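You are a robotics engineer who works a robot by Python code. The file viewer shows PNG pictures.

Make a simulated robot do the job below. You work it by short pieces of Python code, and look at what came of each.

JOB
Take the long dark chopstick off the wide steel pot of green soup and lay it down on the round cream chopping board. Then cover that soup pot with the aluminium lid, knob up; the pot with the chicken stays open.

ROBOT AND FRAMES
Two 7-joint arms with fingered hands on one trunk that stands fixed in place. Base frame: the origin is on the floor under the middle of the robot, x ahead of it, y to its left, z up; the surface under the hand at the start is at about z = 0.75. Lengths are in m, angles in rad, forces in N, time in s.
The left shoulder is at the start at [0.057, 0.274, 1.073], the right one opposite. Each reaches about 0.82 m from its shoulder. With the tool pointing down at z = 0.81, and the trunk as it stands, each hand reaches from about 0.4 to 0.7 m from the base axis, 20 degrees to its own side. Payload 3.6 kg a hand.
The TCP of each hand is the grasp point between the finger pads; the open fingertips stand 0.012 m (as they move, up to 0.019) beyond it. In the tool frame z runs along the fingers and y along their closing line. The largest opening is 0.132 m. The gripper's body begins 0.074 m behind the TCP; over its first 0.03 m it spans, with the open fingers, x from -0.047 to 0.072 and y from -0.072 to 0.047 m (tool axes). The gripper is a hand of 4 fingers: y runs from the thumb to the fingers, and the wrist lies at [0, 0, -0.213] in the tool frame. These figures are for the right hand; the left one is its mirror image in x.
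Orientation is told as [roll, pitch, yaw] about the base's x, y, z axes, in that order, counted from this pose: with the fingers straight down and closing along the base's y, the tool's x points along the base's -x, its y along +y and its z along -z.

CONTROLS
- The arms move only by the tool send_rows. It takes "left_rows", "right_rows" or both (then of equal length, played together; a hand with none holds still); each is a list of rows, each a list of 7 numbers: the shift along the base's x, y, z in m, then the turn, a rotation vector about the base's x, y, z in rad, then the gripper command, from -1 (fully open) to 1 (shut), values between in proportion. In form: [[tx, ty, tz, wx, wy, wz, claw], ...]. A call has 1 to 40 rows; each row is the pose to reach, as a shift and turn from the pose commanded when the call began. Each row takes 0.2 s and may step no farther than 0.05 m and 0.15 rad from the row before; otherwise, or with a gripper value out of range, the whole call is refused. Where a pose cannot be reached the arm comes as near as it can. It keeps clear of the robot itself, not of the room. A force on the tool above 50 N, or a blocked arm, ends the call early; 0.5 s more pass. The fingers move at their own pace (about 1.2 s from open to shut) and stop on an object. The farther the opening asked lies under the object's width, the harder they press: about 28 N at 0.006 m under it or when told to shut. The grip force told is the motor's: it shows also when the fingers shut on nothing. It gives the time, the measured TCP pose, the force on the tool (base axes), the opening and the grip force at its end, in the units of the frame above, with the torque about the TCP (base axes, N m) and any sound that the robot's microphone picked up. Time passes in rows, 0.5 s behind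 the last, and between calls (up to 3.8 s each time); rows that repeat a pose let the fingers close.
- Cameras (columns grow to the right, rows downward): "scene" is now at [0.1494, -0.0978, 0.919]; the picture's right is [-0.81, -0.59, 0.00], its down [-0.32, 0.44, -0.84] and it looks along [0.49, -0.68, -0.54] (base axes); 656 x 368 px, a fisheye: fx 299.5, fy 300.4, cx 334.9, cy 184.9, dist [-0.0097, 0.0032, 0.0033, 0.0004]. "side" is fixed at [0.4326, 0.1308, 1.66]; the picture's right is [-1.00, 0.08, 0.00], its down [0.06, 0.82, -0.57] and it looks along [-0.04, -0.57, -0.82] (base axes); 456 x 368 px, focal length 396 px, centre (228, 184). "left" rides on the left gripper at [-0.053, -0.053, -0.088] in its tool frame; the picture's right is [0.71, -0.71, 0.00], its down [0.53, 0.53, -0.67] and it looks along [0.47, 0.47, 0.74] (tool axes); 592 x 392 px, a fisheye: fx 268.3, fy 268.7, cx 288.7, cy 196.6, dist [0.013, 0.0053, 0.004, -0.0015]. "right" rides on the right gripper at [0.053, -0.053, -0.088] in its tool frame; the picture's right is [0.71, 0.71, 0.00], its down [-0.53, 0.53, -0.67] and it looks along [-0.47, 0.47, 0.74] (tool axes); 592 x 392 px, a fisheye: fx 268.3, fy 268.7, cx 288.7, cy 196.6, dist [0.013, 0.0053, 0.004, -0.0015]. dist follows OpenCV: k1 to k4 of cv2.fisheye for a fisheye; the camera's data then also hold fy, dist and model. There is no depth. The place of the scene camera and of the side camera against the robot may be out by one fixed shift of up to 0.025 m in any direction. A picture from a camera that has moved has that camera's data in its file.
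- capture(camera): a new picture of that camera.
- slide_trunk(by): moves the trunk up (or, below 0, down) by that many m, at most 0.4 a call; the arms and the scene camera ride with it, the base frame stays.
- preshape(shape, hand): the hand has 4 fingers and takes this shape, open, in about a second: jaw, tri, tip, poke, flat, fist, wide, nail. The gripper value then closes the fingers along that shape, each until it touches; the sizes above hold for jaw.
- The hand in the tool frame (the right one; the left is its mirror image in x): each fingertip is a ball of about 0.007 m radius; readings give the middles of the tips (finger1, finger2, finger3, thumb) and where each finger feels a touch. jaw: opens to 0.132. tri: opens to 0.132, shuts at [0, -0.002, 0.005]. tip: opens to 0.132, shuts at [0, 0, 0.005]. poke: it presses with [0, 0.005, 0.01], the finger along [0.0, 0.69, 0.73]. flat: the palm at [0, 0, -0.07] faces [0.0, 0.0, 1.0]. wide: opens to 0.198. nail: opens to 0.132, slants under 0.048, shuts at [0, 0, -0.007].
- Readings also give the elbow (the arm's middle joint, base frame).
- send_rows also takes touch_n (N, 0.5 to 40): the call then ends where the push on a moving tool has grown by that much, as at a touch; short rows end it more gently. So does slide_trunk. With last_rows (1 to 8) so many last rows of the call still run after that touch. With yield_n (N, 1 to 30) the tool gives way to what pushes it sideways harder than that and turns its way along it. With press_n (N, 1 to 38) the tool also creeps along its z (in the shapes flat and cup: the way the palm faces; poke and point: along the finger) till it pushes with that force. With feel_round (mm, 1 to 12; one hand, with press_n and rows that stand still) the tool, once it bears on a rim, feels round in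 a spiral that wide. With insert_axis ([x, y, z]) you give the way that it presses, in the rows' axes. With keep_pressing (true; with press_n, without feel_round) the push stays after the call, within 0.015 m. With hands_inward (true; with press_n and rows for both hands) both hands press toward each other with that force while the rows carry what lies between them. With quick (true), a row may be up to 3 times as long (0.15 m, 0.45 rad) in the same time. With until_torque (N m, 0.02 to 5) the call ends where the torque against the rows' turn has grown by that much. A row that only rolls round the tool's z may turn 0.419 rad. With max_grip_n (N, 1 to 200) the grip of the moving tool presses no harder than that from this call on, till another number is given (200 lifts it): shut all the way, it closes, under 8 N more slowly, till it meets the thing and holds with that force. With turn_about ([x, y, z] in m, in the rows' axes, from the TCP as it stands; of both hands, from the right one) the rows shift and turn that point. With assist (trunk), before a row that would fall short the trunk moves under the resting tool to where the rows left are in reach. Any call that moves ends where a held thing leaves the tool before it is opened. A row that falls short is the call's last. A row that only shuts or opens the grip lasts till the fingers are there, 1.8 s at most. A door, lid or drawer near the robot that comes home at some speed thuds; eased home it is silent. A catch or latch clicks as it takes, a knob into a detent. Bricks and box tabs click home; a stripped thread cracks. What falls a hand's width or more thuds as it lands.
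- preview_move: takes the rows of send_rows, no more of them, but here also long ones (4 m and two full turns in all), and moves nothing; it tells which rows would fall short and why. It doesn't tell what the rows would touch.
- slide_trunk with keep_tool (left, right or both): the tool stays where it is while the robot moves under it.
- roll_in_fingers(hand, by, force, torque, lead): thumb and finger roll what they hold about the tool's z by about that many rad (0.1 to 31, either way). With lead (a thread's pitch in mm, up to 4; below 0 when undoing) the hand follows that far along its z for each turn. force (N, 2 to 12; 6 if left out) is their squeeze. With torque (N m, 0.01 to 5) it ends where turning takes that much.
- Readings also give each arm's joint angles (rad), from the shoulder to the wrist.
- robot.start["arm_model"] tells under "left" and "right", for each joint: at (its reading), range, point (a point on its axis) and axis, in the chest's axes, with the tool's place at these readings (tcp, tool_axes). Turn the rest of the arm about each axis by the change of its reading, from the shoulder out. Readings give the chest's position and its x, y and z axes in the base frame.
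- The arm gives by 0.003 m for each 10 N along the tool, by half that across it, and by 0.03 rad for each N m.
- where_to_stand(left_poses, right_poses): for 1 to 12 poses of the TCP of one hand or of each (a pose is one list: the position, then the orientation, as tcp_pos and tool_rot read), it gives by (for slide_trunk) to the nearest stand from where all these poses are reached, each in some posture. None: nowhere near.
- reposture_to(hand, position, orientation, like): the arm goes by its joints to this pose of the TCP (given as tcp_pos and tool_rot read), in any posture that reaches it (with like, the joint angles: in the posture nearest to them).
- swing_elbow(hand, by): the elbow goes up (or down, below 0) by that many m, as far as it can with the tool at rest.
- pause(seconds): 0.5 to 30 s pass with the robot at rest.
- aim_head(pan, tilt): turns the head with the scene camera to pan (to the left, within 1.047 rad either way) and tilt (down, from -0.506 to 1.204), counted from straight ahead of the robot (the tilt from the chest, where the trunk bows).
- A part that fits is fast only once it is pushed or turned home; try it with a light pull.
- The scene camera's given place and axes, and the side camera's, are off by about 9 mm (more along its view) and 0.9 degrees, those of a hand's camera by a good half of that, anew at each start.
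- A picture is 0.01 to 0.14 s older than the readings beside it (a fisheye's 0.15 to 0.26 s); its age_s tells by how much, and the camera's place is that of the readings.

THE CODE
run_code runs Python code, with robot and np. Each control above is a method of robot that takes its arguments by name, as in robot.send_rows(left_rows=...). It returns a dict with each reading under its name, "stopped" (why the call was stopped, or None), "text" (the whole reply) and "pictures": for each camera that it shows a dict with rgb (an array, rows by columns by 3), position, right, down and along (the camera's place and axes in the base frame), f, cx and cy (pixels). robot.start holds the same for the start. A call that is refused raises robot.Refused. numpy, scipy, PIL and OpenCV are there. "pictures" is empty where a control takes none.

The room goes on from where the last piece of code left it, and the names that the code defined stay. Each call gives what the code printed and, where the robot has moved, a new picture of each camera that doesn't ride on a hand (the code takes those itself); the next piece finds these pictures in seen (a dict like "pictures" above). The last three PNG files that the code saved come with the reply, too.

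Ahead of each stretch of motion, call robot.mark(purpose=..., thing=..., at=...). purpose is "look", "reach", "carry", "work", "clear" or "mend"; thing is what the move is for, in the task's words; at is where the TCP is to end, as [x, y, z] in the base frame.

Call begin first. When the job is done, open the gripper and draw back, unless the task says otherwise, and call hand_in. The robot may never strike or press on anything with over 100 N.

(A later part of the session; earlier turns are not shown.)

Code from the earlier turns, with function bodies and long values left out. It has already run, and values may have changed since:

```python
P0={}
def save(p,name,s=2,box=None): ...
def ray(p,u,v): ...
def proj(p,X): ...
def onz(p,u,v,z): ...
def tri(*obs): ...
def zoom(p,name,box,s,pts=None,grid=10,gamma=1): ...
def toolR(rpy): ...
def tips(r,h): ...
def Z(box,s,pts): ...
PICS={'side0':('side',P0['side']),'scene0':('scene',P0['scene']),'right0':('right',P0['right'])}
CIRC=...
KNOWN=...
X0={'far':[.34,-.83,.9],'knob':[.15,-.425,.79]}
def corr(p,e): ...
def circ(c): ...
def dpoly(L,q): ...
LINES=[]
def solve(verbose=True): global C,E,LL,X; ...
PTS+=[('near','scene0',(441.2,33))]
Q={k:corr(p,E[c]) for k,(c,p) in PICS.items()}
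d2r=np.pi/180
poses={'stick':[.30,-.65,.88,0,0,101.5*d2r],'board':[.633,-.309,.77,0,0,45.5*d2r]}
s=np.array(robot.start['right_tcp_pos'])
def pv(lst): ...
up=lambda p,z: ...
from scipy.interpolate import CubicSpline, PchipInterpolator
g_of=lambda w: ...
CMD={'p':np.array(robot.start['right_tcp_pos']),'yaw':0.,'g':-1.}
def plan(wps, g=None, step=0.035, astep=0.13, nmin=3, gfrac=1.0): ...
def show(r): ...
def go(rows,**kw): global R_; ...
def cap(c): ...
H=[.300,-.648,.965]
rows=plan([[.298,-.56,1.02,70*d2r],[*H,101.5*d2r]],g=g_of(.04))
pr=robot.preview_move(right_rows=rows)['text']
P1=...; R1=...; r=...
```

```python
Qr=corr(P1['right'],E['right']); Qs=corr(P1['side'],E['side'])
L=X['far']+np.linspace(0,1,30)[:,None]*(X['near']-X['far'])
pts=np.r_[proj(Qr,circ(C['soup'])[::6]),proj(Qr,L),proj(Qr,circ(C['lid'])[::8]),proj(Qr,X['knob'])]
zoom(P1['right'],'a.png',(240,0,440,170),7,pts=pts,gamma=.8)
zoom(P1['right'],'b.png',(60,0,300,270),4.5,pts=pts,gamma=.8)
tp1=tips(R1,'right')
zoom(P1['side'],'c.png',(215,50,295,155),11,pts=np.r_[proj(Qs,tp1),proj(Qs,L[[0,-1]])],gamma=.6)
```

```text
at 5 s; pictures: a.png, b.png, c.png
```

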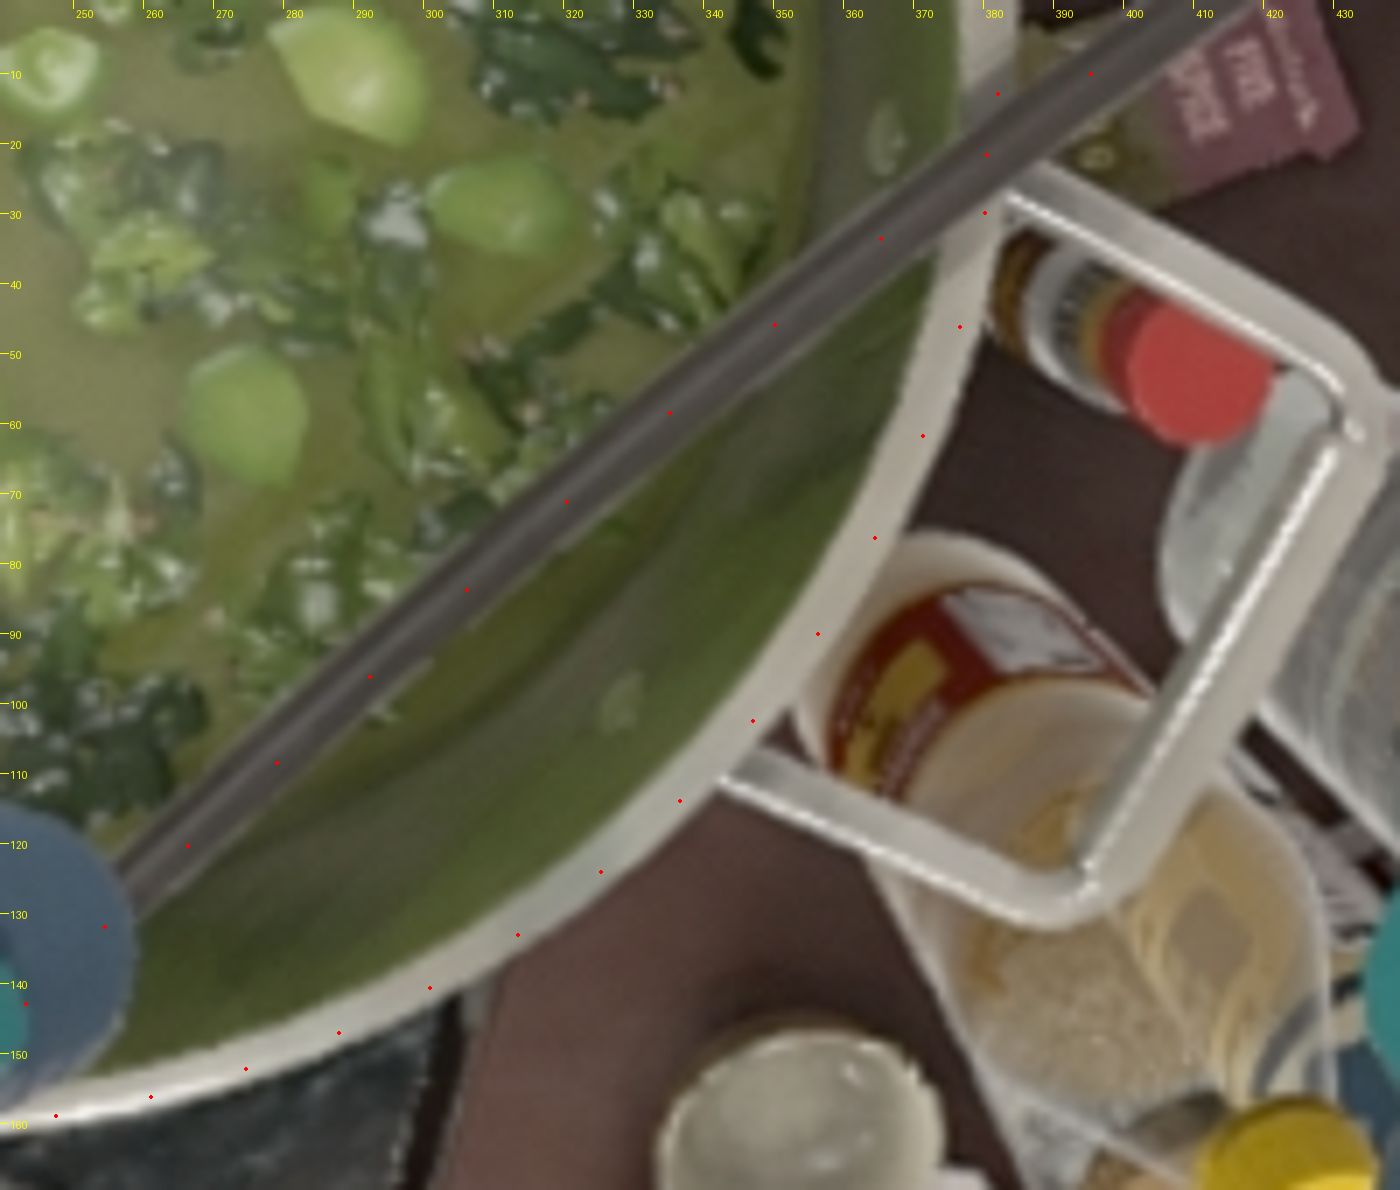

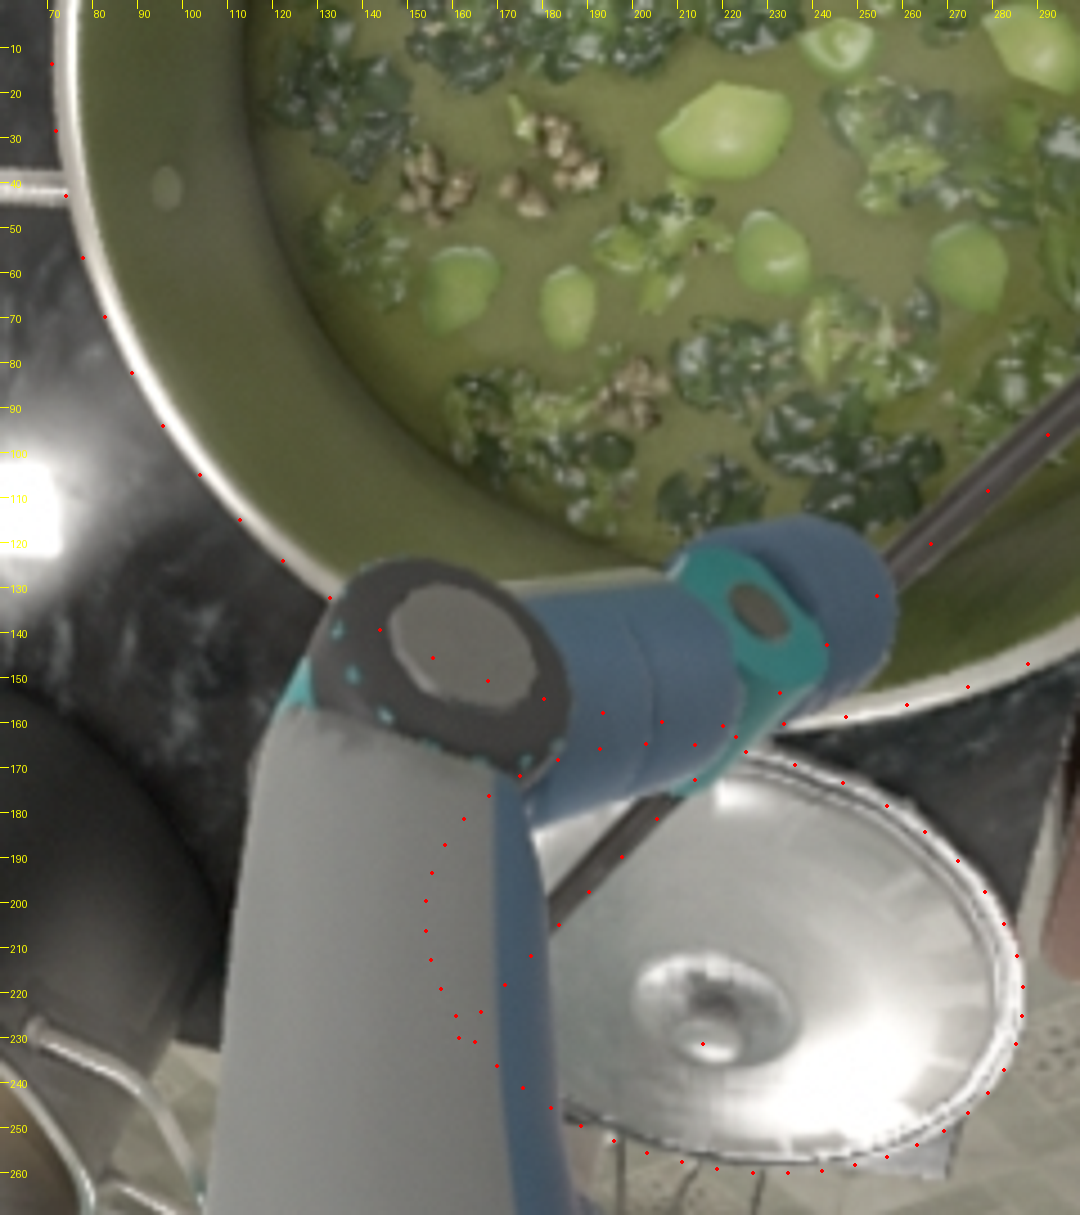

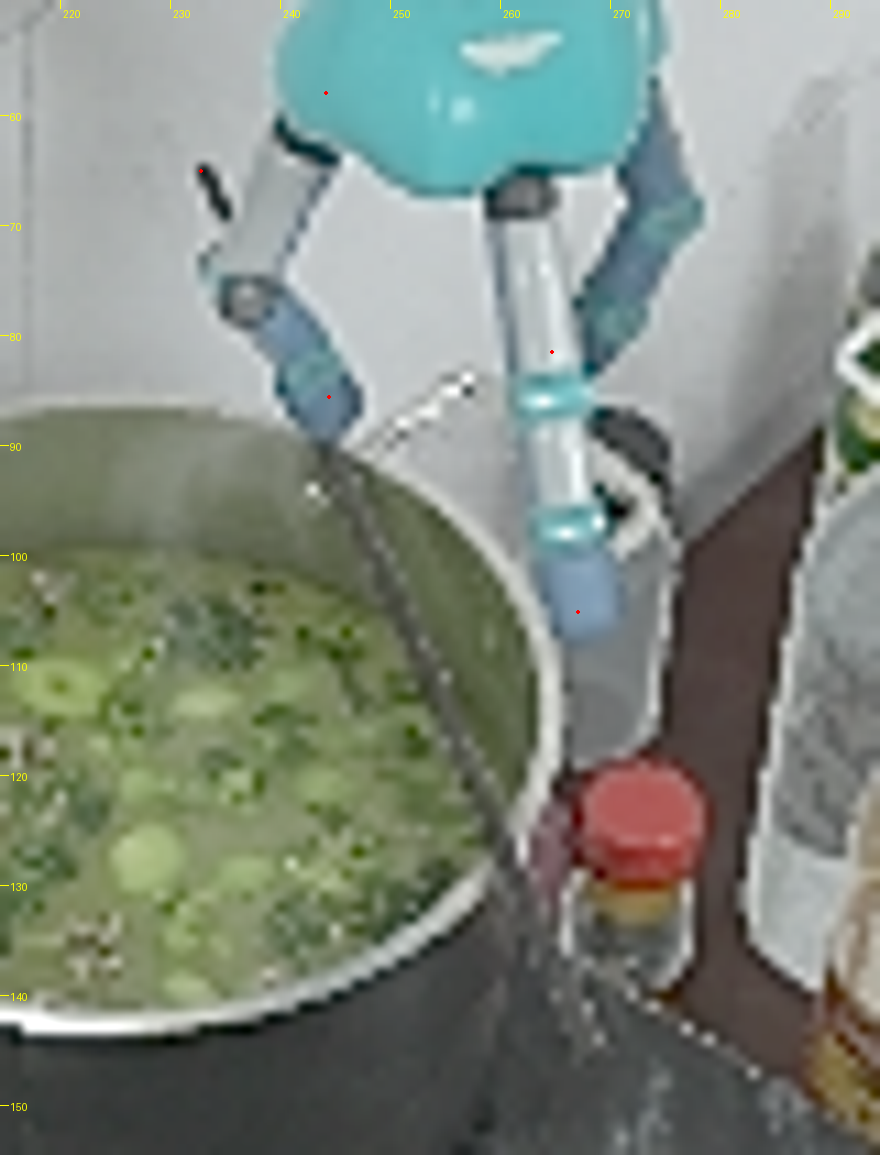

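```python
PICS['right1']=('right',P1['right']); PICS['side1']=('side',P1['side'])
CIRC+=[('soup','right1',Z((240,0),7,[(1018,20),(1000,250),(975,335),(935,460),(885,570),(825,665),(700,812),(610,890),(520,953),(430,1003),(340,1044),(250,1077),(150,1106),(55,1125)])),
('soup','right1',Z((60,0),4.5,[(55,20),(55,100),(62,160),(83,260),(104,320),(131,376),(162,428),(198,477),(238,521),(281,561),(320,592)])),
('lid','right1',Z((60,0),4.5,[(790,750),(850,772),(930,822),(985,878),(1015,940),(1026,995),(1015,1050),(975,1108),(915,1143),(850,1159),(785,1164),(700,1158),(620,1138),(570,1120)])),
('soup','side1',Z((215,50),11,[(500,565),(548,640),(565,715),(555,790),(470,915),(380,970),(250,1015)]))]
LINES+=[(('far','near'),'right1',Z((240,0),7,[(1200,2),(1085,73),(985,146),(880,226),(770,316),(665,400),(560,490),(460,578),(365,664),(270,753),(180,838)])),
(('far','near'),'right1',Z((60,0),4.5,[(650,808),(610,850),(565,900)])),
(('far','near'),'side1',Z((215,50),11,[(345,490),(390,585),(440,690),(490,810),(515,870)]))]
PTS+=[('near','side1',(269.3,145)),('knob','right1',(217,231.8))]
KNOWN+=[('side1',tp1[2],(267.3,104.3),1.2),('side1',tp1[3],(243.8,86.2),1.2)]
solve()
ax=X['near']-X['far']; print('len',np.linalg.norm(ax),'ang',np.degrees(np.arctan2(ax[1],ax[0])),'mid',(X['near']+X['far'])/2)
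```

```text
soup side0 0.46 -0.16
soup right0 0.29 0.05
soup scene0 0.57 0.35
lid side0 0.36 -0.19
lid scene0 0.85 0.28
lid right0 0.8 -0.24
board side0 0.24 -0.11
board right0 0.7 0.2
chick side0 0.23 0.06
chick right0 0.54 -0.08
chick scene0 0.87 0.3
soup right1 0.42 0.07
soup right1 0.36 0.05
lid right1 0.68 -0.0
soup side1 0.81 -0.71
far side0 [-0.35  0.21]
far scene0 [ 0.2  -0.18]
knob side0 [ 0.04 -0.01]
knob scene0 [ 0.61 -0.14]
near scene0 [ 0.35 -0.18]
near side1 [-0.53  0.32]
knob right1 [-0.56 -0.76]
line side0 [-0.15 -0.44 -0.41 -0.55]
line right1 [-1.54  0.06  0.38  0.55  0.29  0.54  0.36  0.18 -0.03 -0.33 -0.49]
line right1 [ 0.11  0.14 -0.11]
line side1 [-0.02 -0.23 -0.49 -0.18 -0.03]
known side0 [-1.04  1.2 ]
known side0 [-0.7  -0.24]
known side0 [ 0.96 -0.16]
known side0 [ 2.15 -0.6 ]
known side0 [-1.74  0.2 ]
known side1 [-0.1   0.92]
known side1 [ 0.81 -0.47]
side [-0.0034  0.006   0.0136 -0.0053  0.008  -0.0024] +- [0.0033 0.0036 0.0038 0.0042 0.0034 0.0038]
scene [-0.0025  0.005   0.0278 -0.0073  0.0107  0.0111] +- [0.002  0.0023 0.002  0.0023 0.0042 0.0035]
right [-0.0006  0.0014  0.004  -0.0012  0.0057 -0.001 ] +- [0.0015 0.0018 0.0017 0.0027 0.0041 0.0034]
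soup [ 0.3745 -0.6395  0.8722  0.1111] +- [0.0007 0.0008 0.0023 0.0006]
lid [ 0.1534 -0.4177  0.7552  0.1137] +- [0.0013 0.0011 0.0024 0.0005]
board [ 0.6339 -0.3094  0.7622  0.1451] +- [0.0019 0.0016 0.0031 0.0009]
chick [ 0.3706 -0.2091  0.881   0.0953] +- [0.0013 0.0012 0.0023 0.0005]
far [ 0.3371 -0.8303  0.8767] +- [0.0015 0.0042 0.0031]
knob [ 0.154  -0.4181  0.7804] +- [0.0014 0.0016 0.0025]
near [ 0.2744 -0.5105  0.8793] +- [0.001  0.0026 0.0025]
len 0.3258834558969403 ang 101.10300558563242 mid [ 0.3057621  -0.67037574  0.87795927]
at 5 s; pictures: none, as the robot has not moved
```

```python
def sync(r=None):
    r=r or R_
    CMD['p']=np.array(r['right_tcp_pos']); CMD['yaw']=r['right_tool_rot'][2]
sync()
G=np.array([.3055,-.669,.884])
robot.mark(purpose='reach',thing='long dark chopstick',at=G.tolist())
r=go(plan([[G[0],G[1],.898,101.1*d2r]],g=g_of(.026),step=.022))
P2={c:cap(c) for c in ['right','side','scene']}; R2=r
tp2=tips(r,'right'); print(tp2)
Qr=corr(P2['right'],E['right']); Qc=corr(P2['scene'],E['scene'])
L=X['far']+np.linspace(0,1,34)[:,None]*(X['near']-X['far'])
zoom(P2['right'],'a.png',(100,0,520,330),3.3,pts=np.r_[proj(Qr,circ(C['soup'])[::6]),proj(Qr,L),proj(Qr,tp2)],gamma=.8,grid=20)
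zoom(P2['scene'],'b.png',(415,0,480,50),18,pts=np.r_[proj(Qc,tp2),proj(Qc,G*[1,1,0]+[0,0,.878])],grid=5)
```

```text
stopped None
clock 7.0
right_tcp_pos [0.3055, -0.6679, 0.8985]
right_tool_rot [0.002, -0.003, 1.764]
right_ft_force [0.7, 0.0, -0.4]
right_torque [0.01, 0.03, 0.01]
right_finger_gap 0.0267
right_grip_force 0.1
right_fingertips [[0.0925, 0.0005, -0.0062], [0.0002, 0.0139, 0.0029], [-0.0955, 0.0001, -0.0094], [0.0001, -0.0161, 0.0029]]
right_joint angles [0.923, 2.068, -1.192, 1.56, -1.122, 1.311, -0.464]
right_elbow [0.0415, -0.5676, 1.1752]
chest position [0.0177, -0.0003, 1.0473]
[[ 0.32278533 -0.75879043  0.90442346]
 [ 0.2918897  -0.67075778  0.89562722]
 [ 0.28708943 -0.57422055  0.90818664]
 [ 0.32131223 -0.66489936  0.89556752]]
at 7 s; pictures: scene, side, a.png, b.png
```

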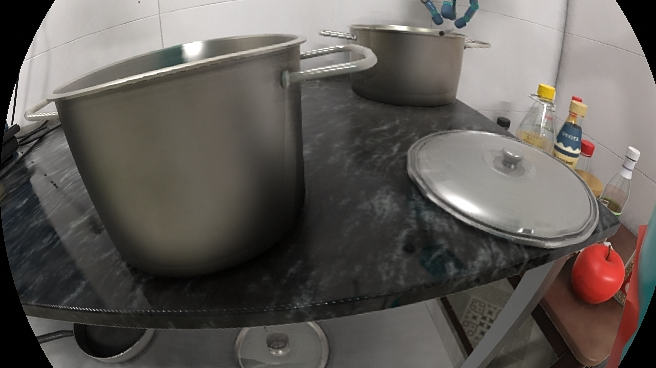

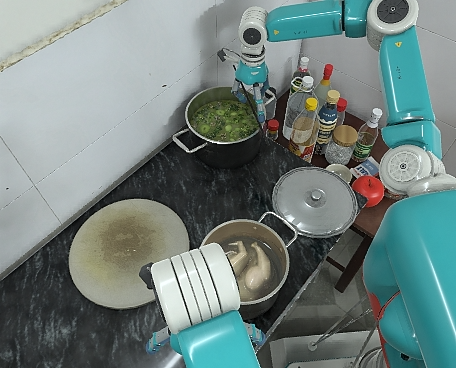

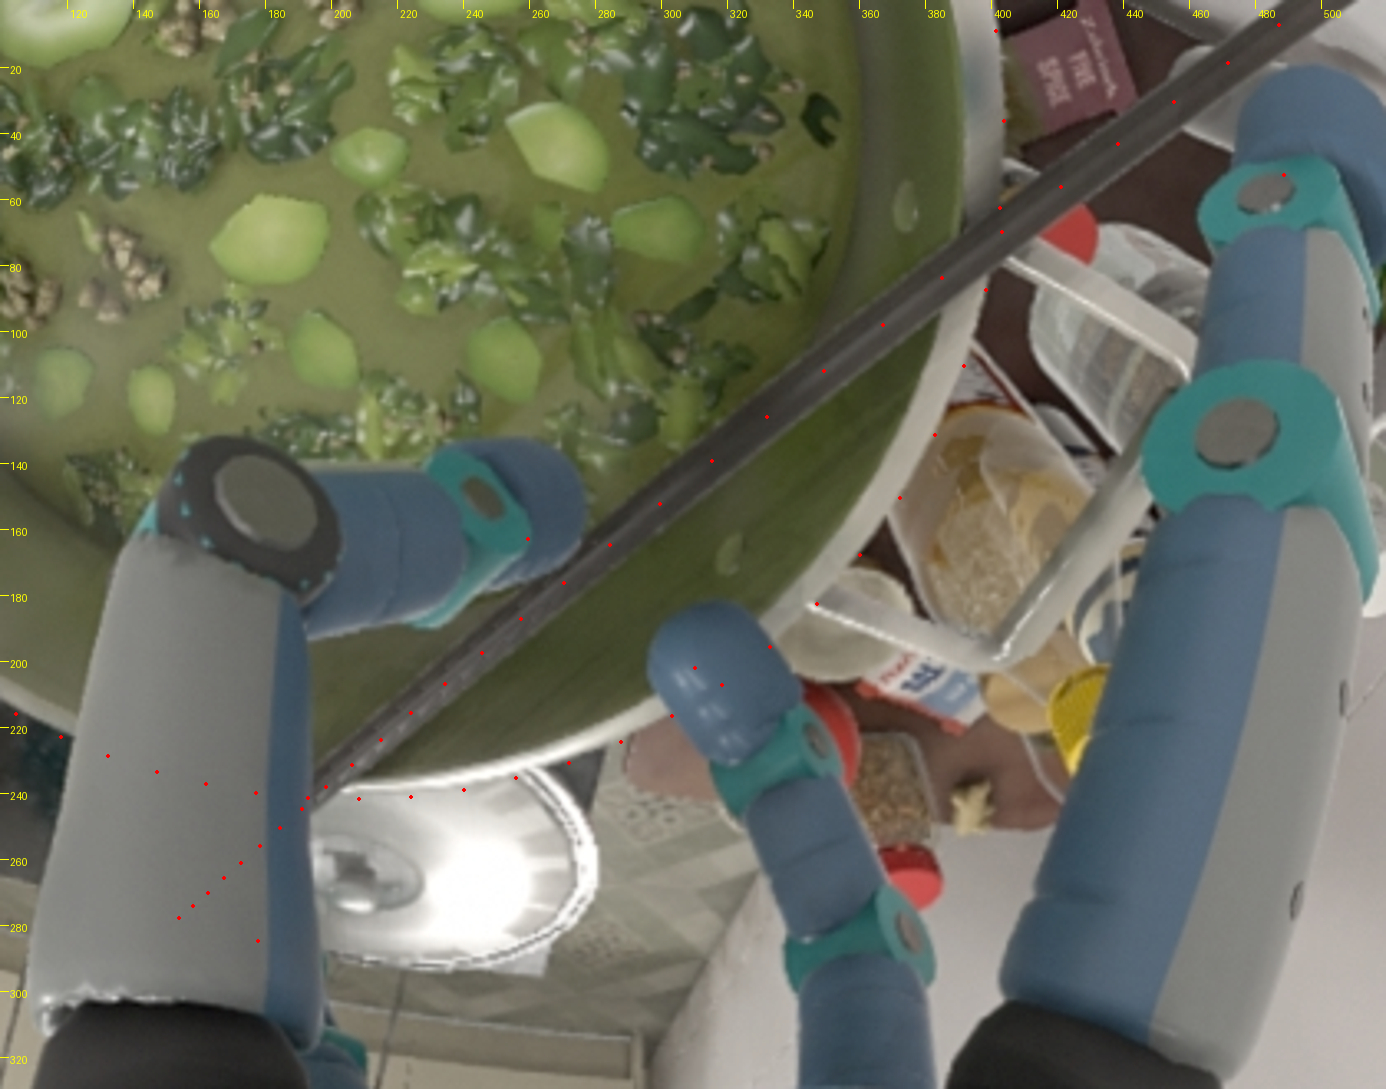

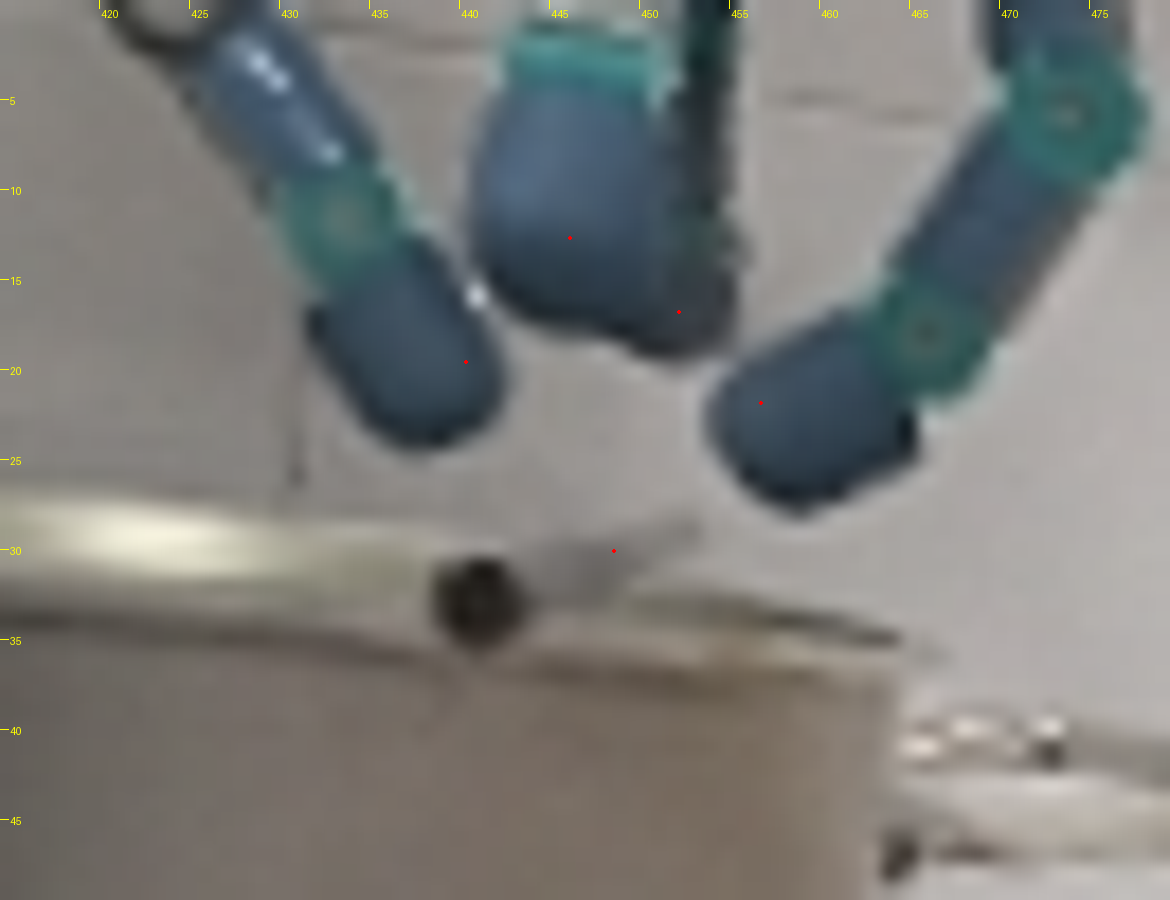

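```python
sync()
g=CMD['g']
rows=[[-.0005,0,-.008,0,0,0,g],[-.001,0,-.014,0,0,0,g],[-.001,0,-.016,0,0,0,g],[-.001,0,-.016,0,0,0,1.],[-.001,0,-.016,0,0,0,1.]]
r=go(rows,max_grip_n=10)
print(r['text'])
P3={c:cap(c) for c in ['right','side','scene']}; R3=r
tp3=tips(r,'right'); print(tp3)
Qr=corr(P3['right'],E['right']); Qc=corr(P3['scene'],E['scene'])
zoom(P3['right'],'a.png',(100,0,520,330),3.3,pts=np.r_[proj(Qr,L),proj(Qr,tp3)],gamma=.8,grid=20)
zoom(P3['scene'],'b.png',(415,0,480,50),18,pts=np.r_[proj(Qc,tp3)],grid=5)
```

```text
stopped None
clock 9.8
right_tcp_pos [0.3039, -0.6687, 0.8835]
right_tool_rot [0.001, -0.001, 1.762]
right_ft_force [-0.2, -0.7, 0.0]
right_torque [-0.04, 0.0, 0.04]
right_finger_gap 0.0036
right_grip_force 10.0
right_fingertips [[0.089, 0.0003, -0.0027], [0.0002, 0.0082, 0.0055], [-0.0914, 0.0003, -0.0058], [-0.0002, -0.0073, 0.0055]]
right_joint angles [0.902, 2.065, -1.216, 1.58, -1.122, 1.258, -0.463]
right_elbow [0.0413, -0.5679, 1.1754]
chest position [0.0176, -0.0002, 1.0473]
right_touch [[0.0887, 0.0001, 0.0014], [0.0004, 0.0038, 0.0048], [-0.0916, -0.0003, -0.0011], [0.0002, -0.0028, 0.0043]]
clock: 9.8
left_tcp_pos: [0.4523, -0.0039, 1.0734]
left_tool_rot: [0.0, 0.002, 0.0]
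left_ft_force: [-0.1, -1.0, 0.4]
left_mean force: [-0.07, -0.09, -0.29]
left_torque: [-0.01, -0.02, -0.01]
left_finger_gap: 0.1318
left_grip_force: 0.1
left_shape: jaw
left_fingertips: [[-0.0729, -0.0003, 0.0054], [0.0, 0.0725, 0.0048], [0.0728, 0.0007, 0.0046], [0.0004, -0.0728, 0.0052]]
left_joint angles: [1.993, 0.433, -1.086, 1.201, -1.293, 1.89, -0.291]
left_elbow: [0.3455, 0.2466, 1.189]
right_tcp_pos: [0.3039, -0.6687, 0.8835]
right_tool_rot: [0.001, -0.001, 1.762]
right_ft_force: [-0.2, -0.7, 0.0]
right_mean force: [-0.03, 0.0, -0.22]
right_torque: [-0.04, 0.0, 0.04]
right_finger_gap: 0.0036
right_grip_force: 10.0
right_shape: tip
right_fingertips: [[0.089, 0.0003, -0.0027], [0.0002, 0.0082, 0.0055], [-0.0914, 0.0003, -0.0058], [-0.0002, -0.0073, 0.0055]]
right_touch: [[0.0887, 0.0001, 0.0014], [0.0004, 0.0038, 0.0048], [-0.0916, -0.0003, -0.0011], [0.0002, -0.0028, 0.0043]]
right_joint angles: [0.902, 2.065, -1.216, 1.58, -1.122, 1.258, -0.463]
right_elbow: [0.0413, -0.5679, 1.1754]
right joints allow a turn about the tool's z of: [3.491, -2.443]
trunk travel left (down, up): [-0.325, 0.351]
chest position: [0.0176, -0.0002, 1.0473]
chest axes: [[0.9969, 0.0, -0.0788], [0.0, 1.0, 0.0], [0.0788, 0.0, 0.9969]]
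head pan, tilt: [-0.942, 0.572]
[[ 0.32052225 -0.75613719  0.8861113 ]
 [ 0.295881   -0.67045034  0.87800801]
 [ 0.28624255 -0.5790273   0.88939169]
 [ 0.31102251 -0.66711199  0.87799291]]
at 10 s; pictures: scene, side, a.png, b.png
```

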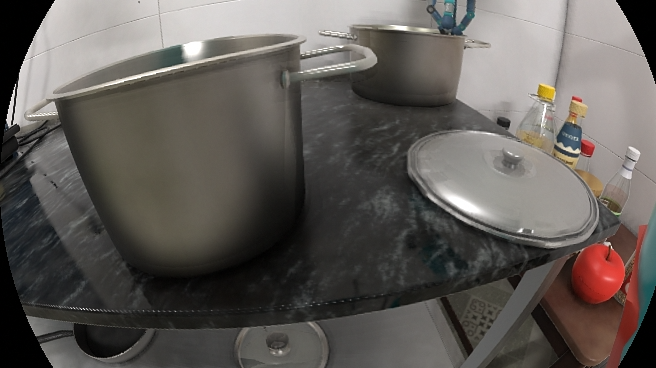

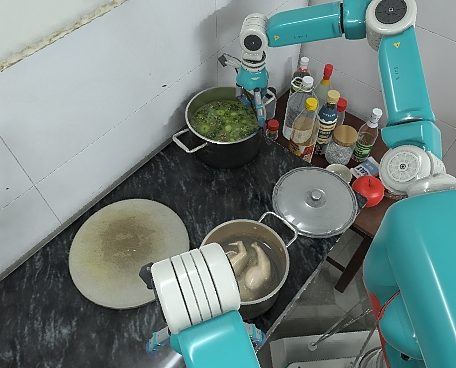

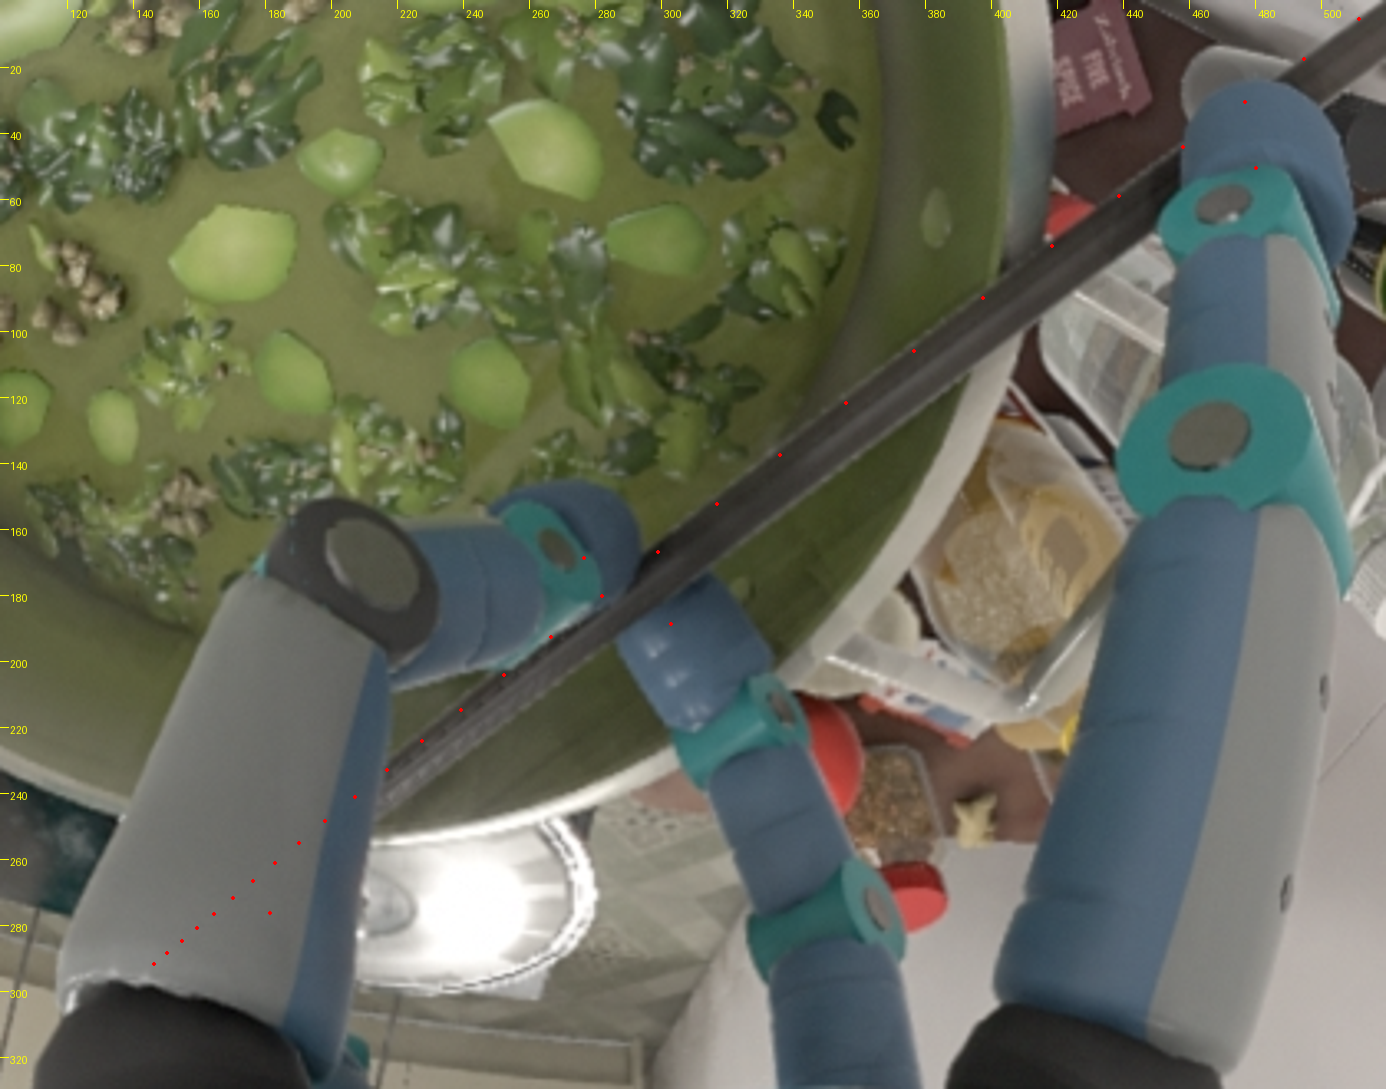

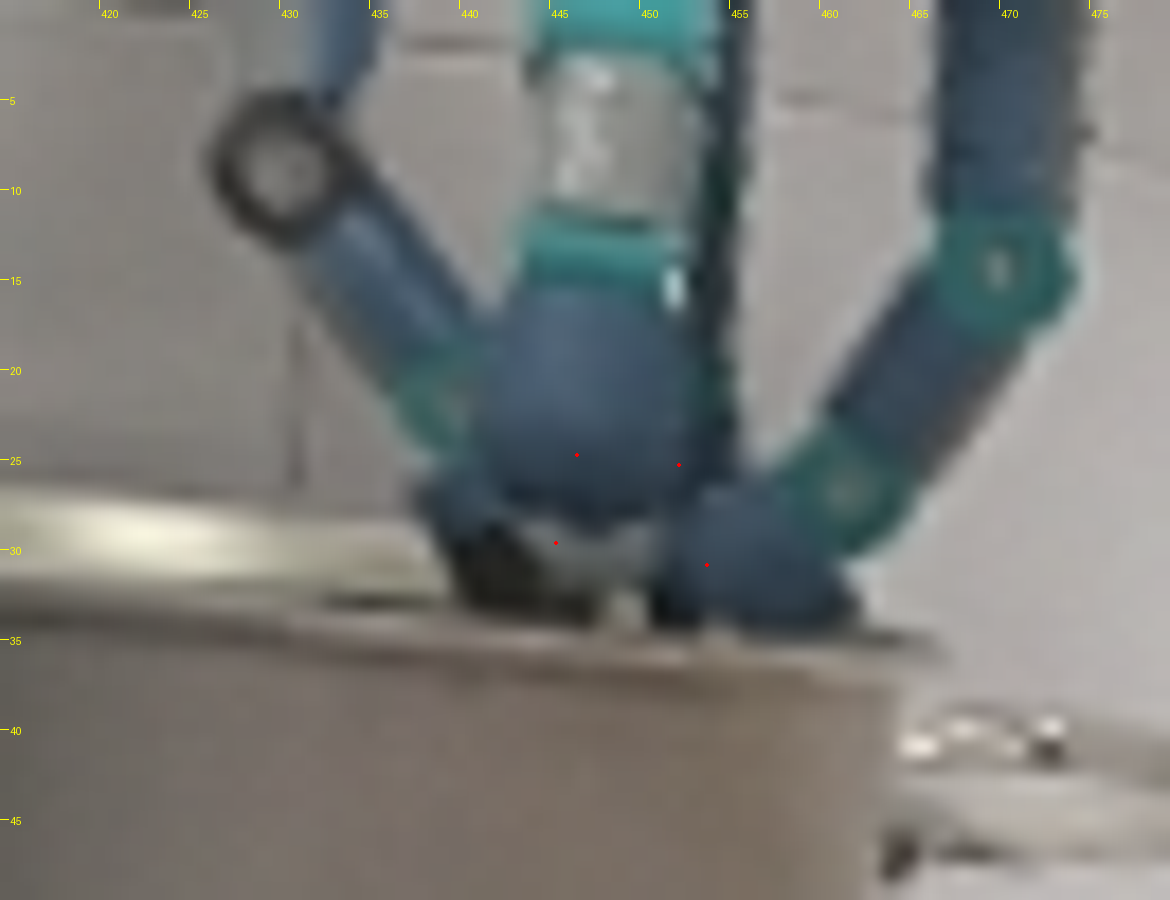

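```python
sync()
B=np.array([.630,-.308,.775])
robot.mark(purpose='carry',thing='long dark chopstick',at=B.tolist())
p=CMD['p']; y0=CMD['yaw']
rows=plan([[p[0],p[1]+.003,.925,y0],[.36,-.57,.96,85*d2r],[.54,-.39,.93,54*d2r],[B[0]-.004,B[1]-.003,.85,46*d2r],[B[0],B[1],.795,45.5*d2r]],step=.03,astep=.1)
print(len(rows)); pr=robot.preview_move(right_rows=rows)['text']; print(pr)
if 'every row is in reach' in pr:
    r=go(rows)
    P4={c:cap(c) for c in ['right','side','scene']}; R4=r
    Qr=corr(P4['right'],E['right'])
    zoom(P4['right'],'a.png',(0,0,592,392),2.4,pts=np.r_[proj(Qr,circ(C['board'])[::4]),proj(Qr,C['board'][:3])],grid=20); save(P4['side'],'b.png',3)
```

```text
23
every row is in reach
right fingertips at the last pose, as now bent (base frame): [[0.568, -0.372, 0.797], [0.625, -0.303, 0.789], [0.695, -0.243, 0.799], [0.635, -0.313, 0.789]]
stopped None
clock 14.8
right_tcp_pos [0.6326, -0.3078, 0.7921]
right_tool_rot [-0.001, 0.0, 0.8]
right_ft_force [-0.2, -0.1, -0.1]
right_torque [-0.02, 0.01, -0.01]
right_finger_gap 0.0036
right_grip_force 9.9
right_fingertips [[0.0874, 0.0003, -0.0023], [0.0002, 0.0082, 0.0055], [-0.0857, 0.0008, -0.0011], [-0.0002, -0.0073, 0.0055]]
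right_joint angles [1.384, 0.689, -1.127, 0.785, -1.703, 1.525, 1.126]
right_elbow [0.3499, -0.3807, 1.0236]
chest position [0.017, 0.0003, 1.0475]
right_touch [[0.0867, 0.0, -0.0003], [0.0003, 0.0043, 0.0046], [-0.0857, 0.0002, 0.0016], [-0.0001, -0.0035, 0.0051]]
at 15 s; pictures: scene, side, a.png, b.png
```

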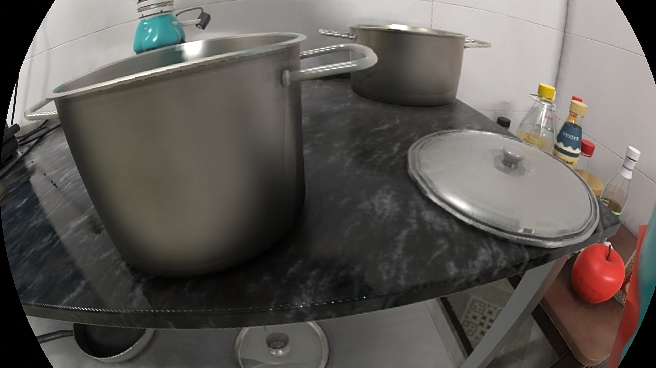

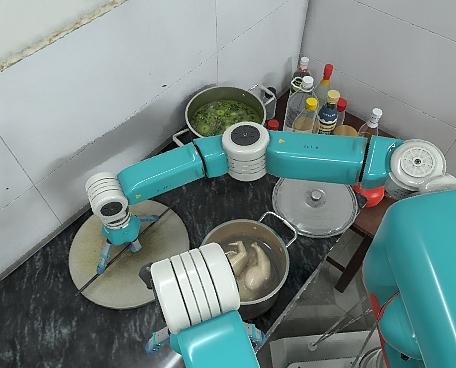

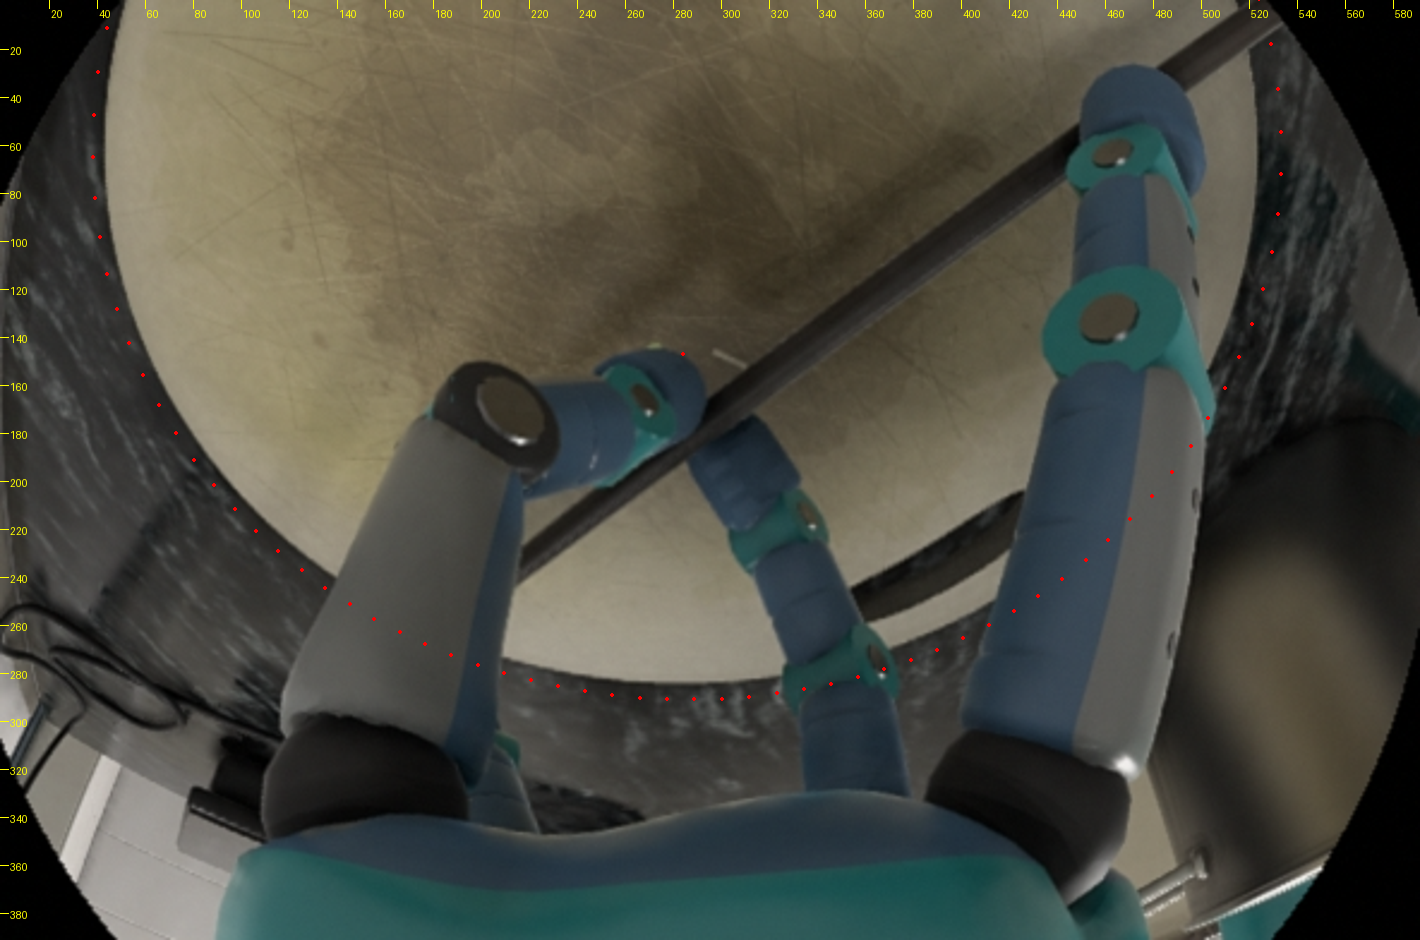

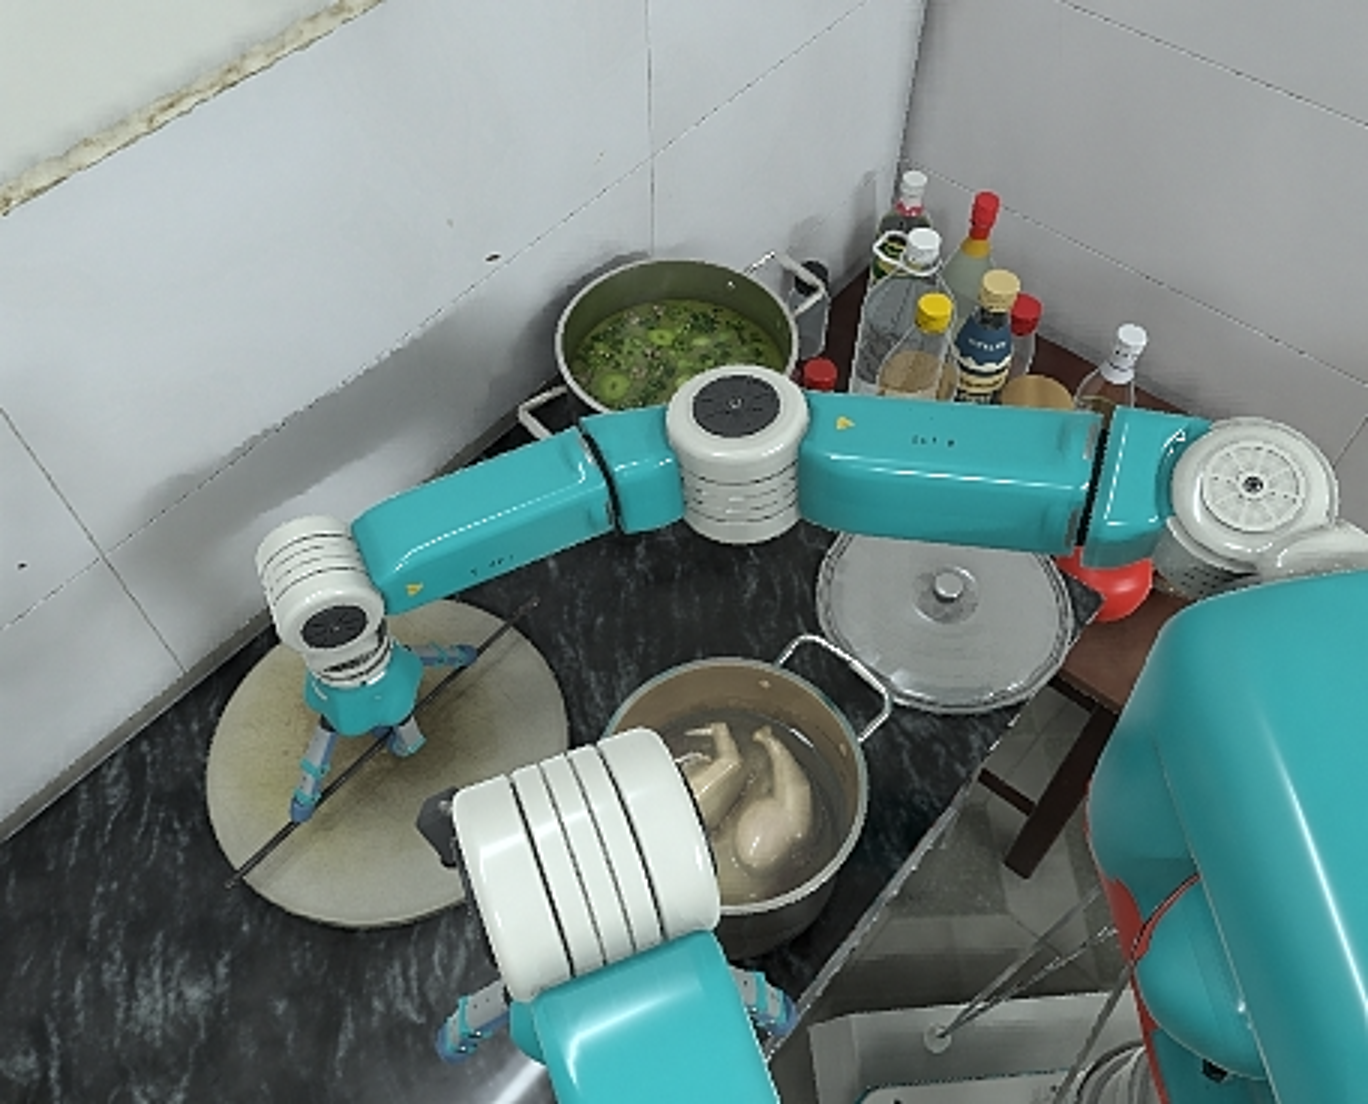

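```python
sync()
rows=[[0,0,-z,0,0,0,1.] for z in [.005,.010,.014,.017]+list(np.arange(.019,.036,.002))]
r=go(rows,touch_n=2.0)
P5={c:cap(c) for c in ['right','side']}
save(P5['right'],'a.png',2.4)
```

```text
STOP clock: 16.8
left_tcp_pos: [0.4525, -0.0039, 1.0725]
left_tool_rot: [0.0, 0.002, 0.0]
left_ft_force: [-0.5, -0.3, -0.4]
left_torque: [0.01, 0.02, -0.01]
left_finger_gap: 0.1318
left_grip_force: 0.0
left_shape: jaw
left_fingertips: [[-0.0729, -0.0003, 0.0054], [0.0, 0.0725, 0.0048], [0.0728, 0.0007, 0.0046], [0.0004, -0.0728, 0.0052]]
left_joint angles: [1.995, 0.433, -1.084, 1.199, -1.293, 1.892, -0.291]
left_elbow: [0.3453, 0.2459, 1.191]
right_tcp_pos: [0.632, -0.3073, 0.7738]
right_tool_rot: [-0.001, 0.0, 0.8]
right_ft_force: [0.1, 1.0, 0.9]
right_torque: [-0.01, -0.01, -0.01]
right_finger_gap: 0.0037
right_grip_force: 9.7
right_shape: tip
right_fingertips: [[0.0874, 0.0003, -0.0023], [0.0002, 0.0082, 0.0055], [-0.0857, 0.0008, -0.0011], [-0.0002, -0.0073, 0.0055]]
right_touch: [[0.0881, 0.0008, 0.0005], [0.0001, 0.0038, 0.0053], [-0.0859, 0.0, 0.0006], [-0.0004, -0.0026, 0.004]]
right_joint angles: [1.36, 0.675, -1.134, 0.773, -1.71, 1.494, 1.121]
right_elbow: [0.3504, -0.3796, 1.0131]
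right joints allow a turn about the tool's z of: [1.92, -4.014]
trunk travel left (down, up): [-0.324, 0.351]
chest position: [0.0168, 0.0003, 1.0475]
chest axes: [[0.9968, 0.0, -0.0795], [0.0, 1.0, 0.0], [0.0795, 0.0, 0.9968]]
head pan, tilt: [-0.942, 0.572]
stopped in row 8 (right hand): the force on the tool changed by as much as was asked; the commanded pose now lies on the row's line, as far along as the tool got
stopped stopped in row 8 (right hand): the force on the tool changed by as much as was asked; the commanded pose now lies on the row's line, as far along as the tool got
clock 16.8
right_tcp_pos [0.632, -0.3073, 0.7738]
right_tool_rot [-0.001, 0.0, 0.8]
right_ft_force [0.1, 1.0, 0.9]
right_torque [-0.01, -0.01, -0.01]
right_finger_gap 0.0037
right_grip_force 9.7
right_fingertips [[0.0874, 0.0003, -0.0023], [0.0002, 0.0082, 0.0055], [-0.0857, 0.0008, -0.0011], [-0.0002, -0.0073, 0.0055]]
right_joint angles [1.36, 0.675, -1.134, 0.773, -1.71, 1.494, 1.121]
right_elbow [0.3504, -0.3796, 1.0131]
chest position [0.0168, 0.0003, 1.0475]
right_touch [[0.0881, 0.0008, 0.0005], [0.0001, 0.0038, 0.0053], [-0.0859, 0.0, 0.0006], [-0.0004, -0.0026, 0.004]]
at 17 s; pictures: scene, side, a.png
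```

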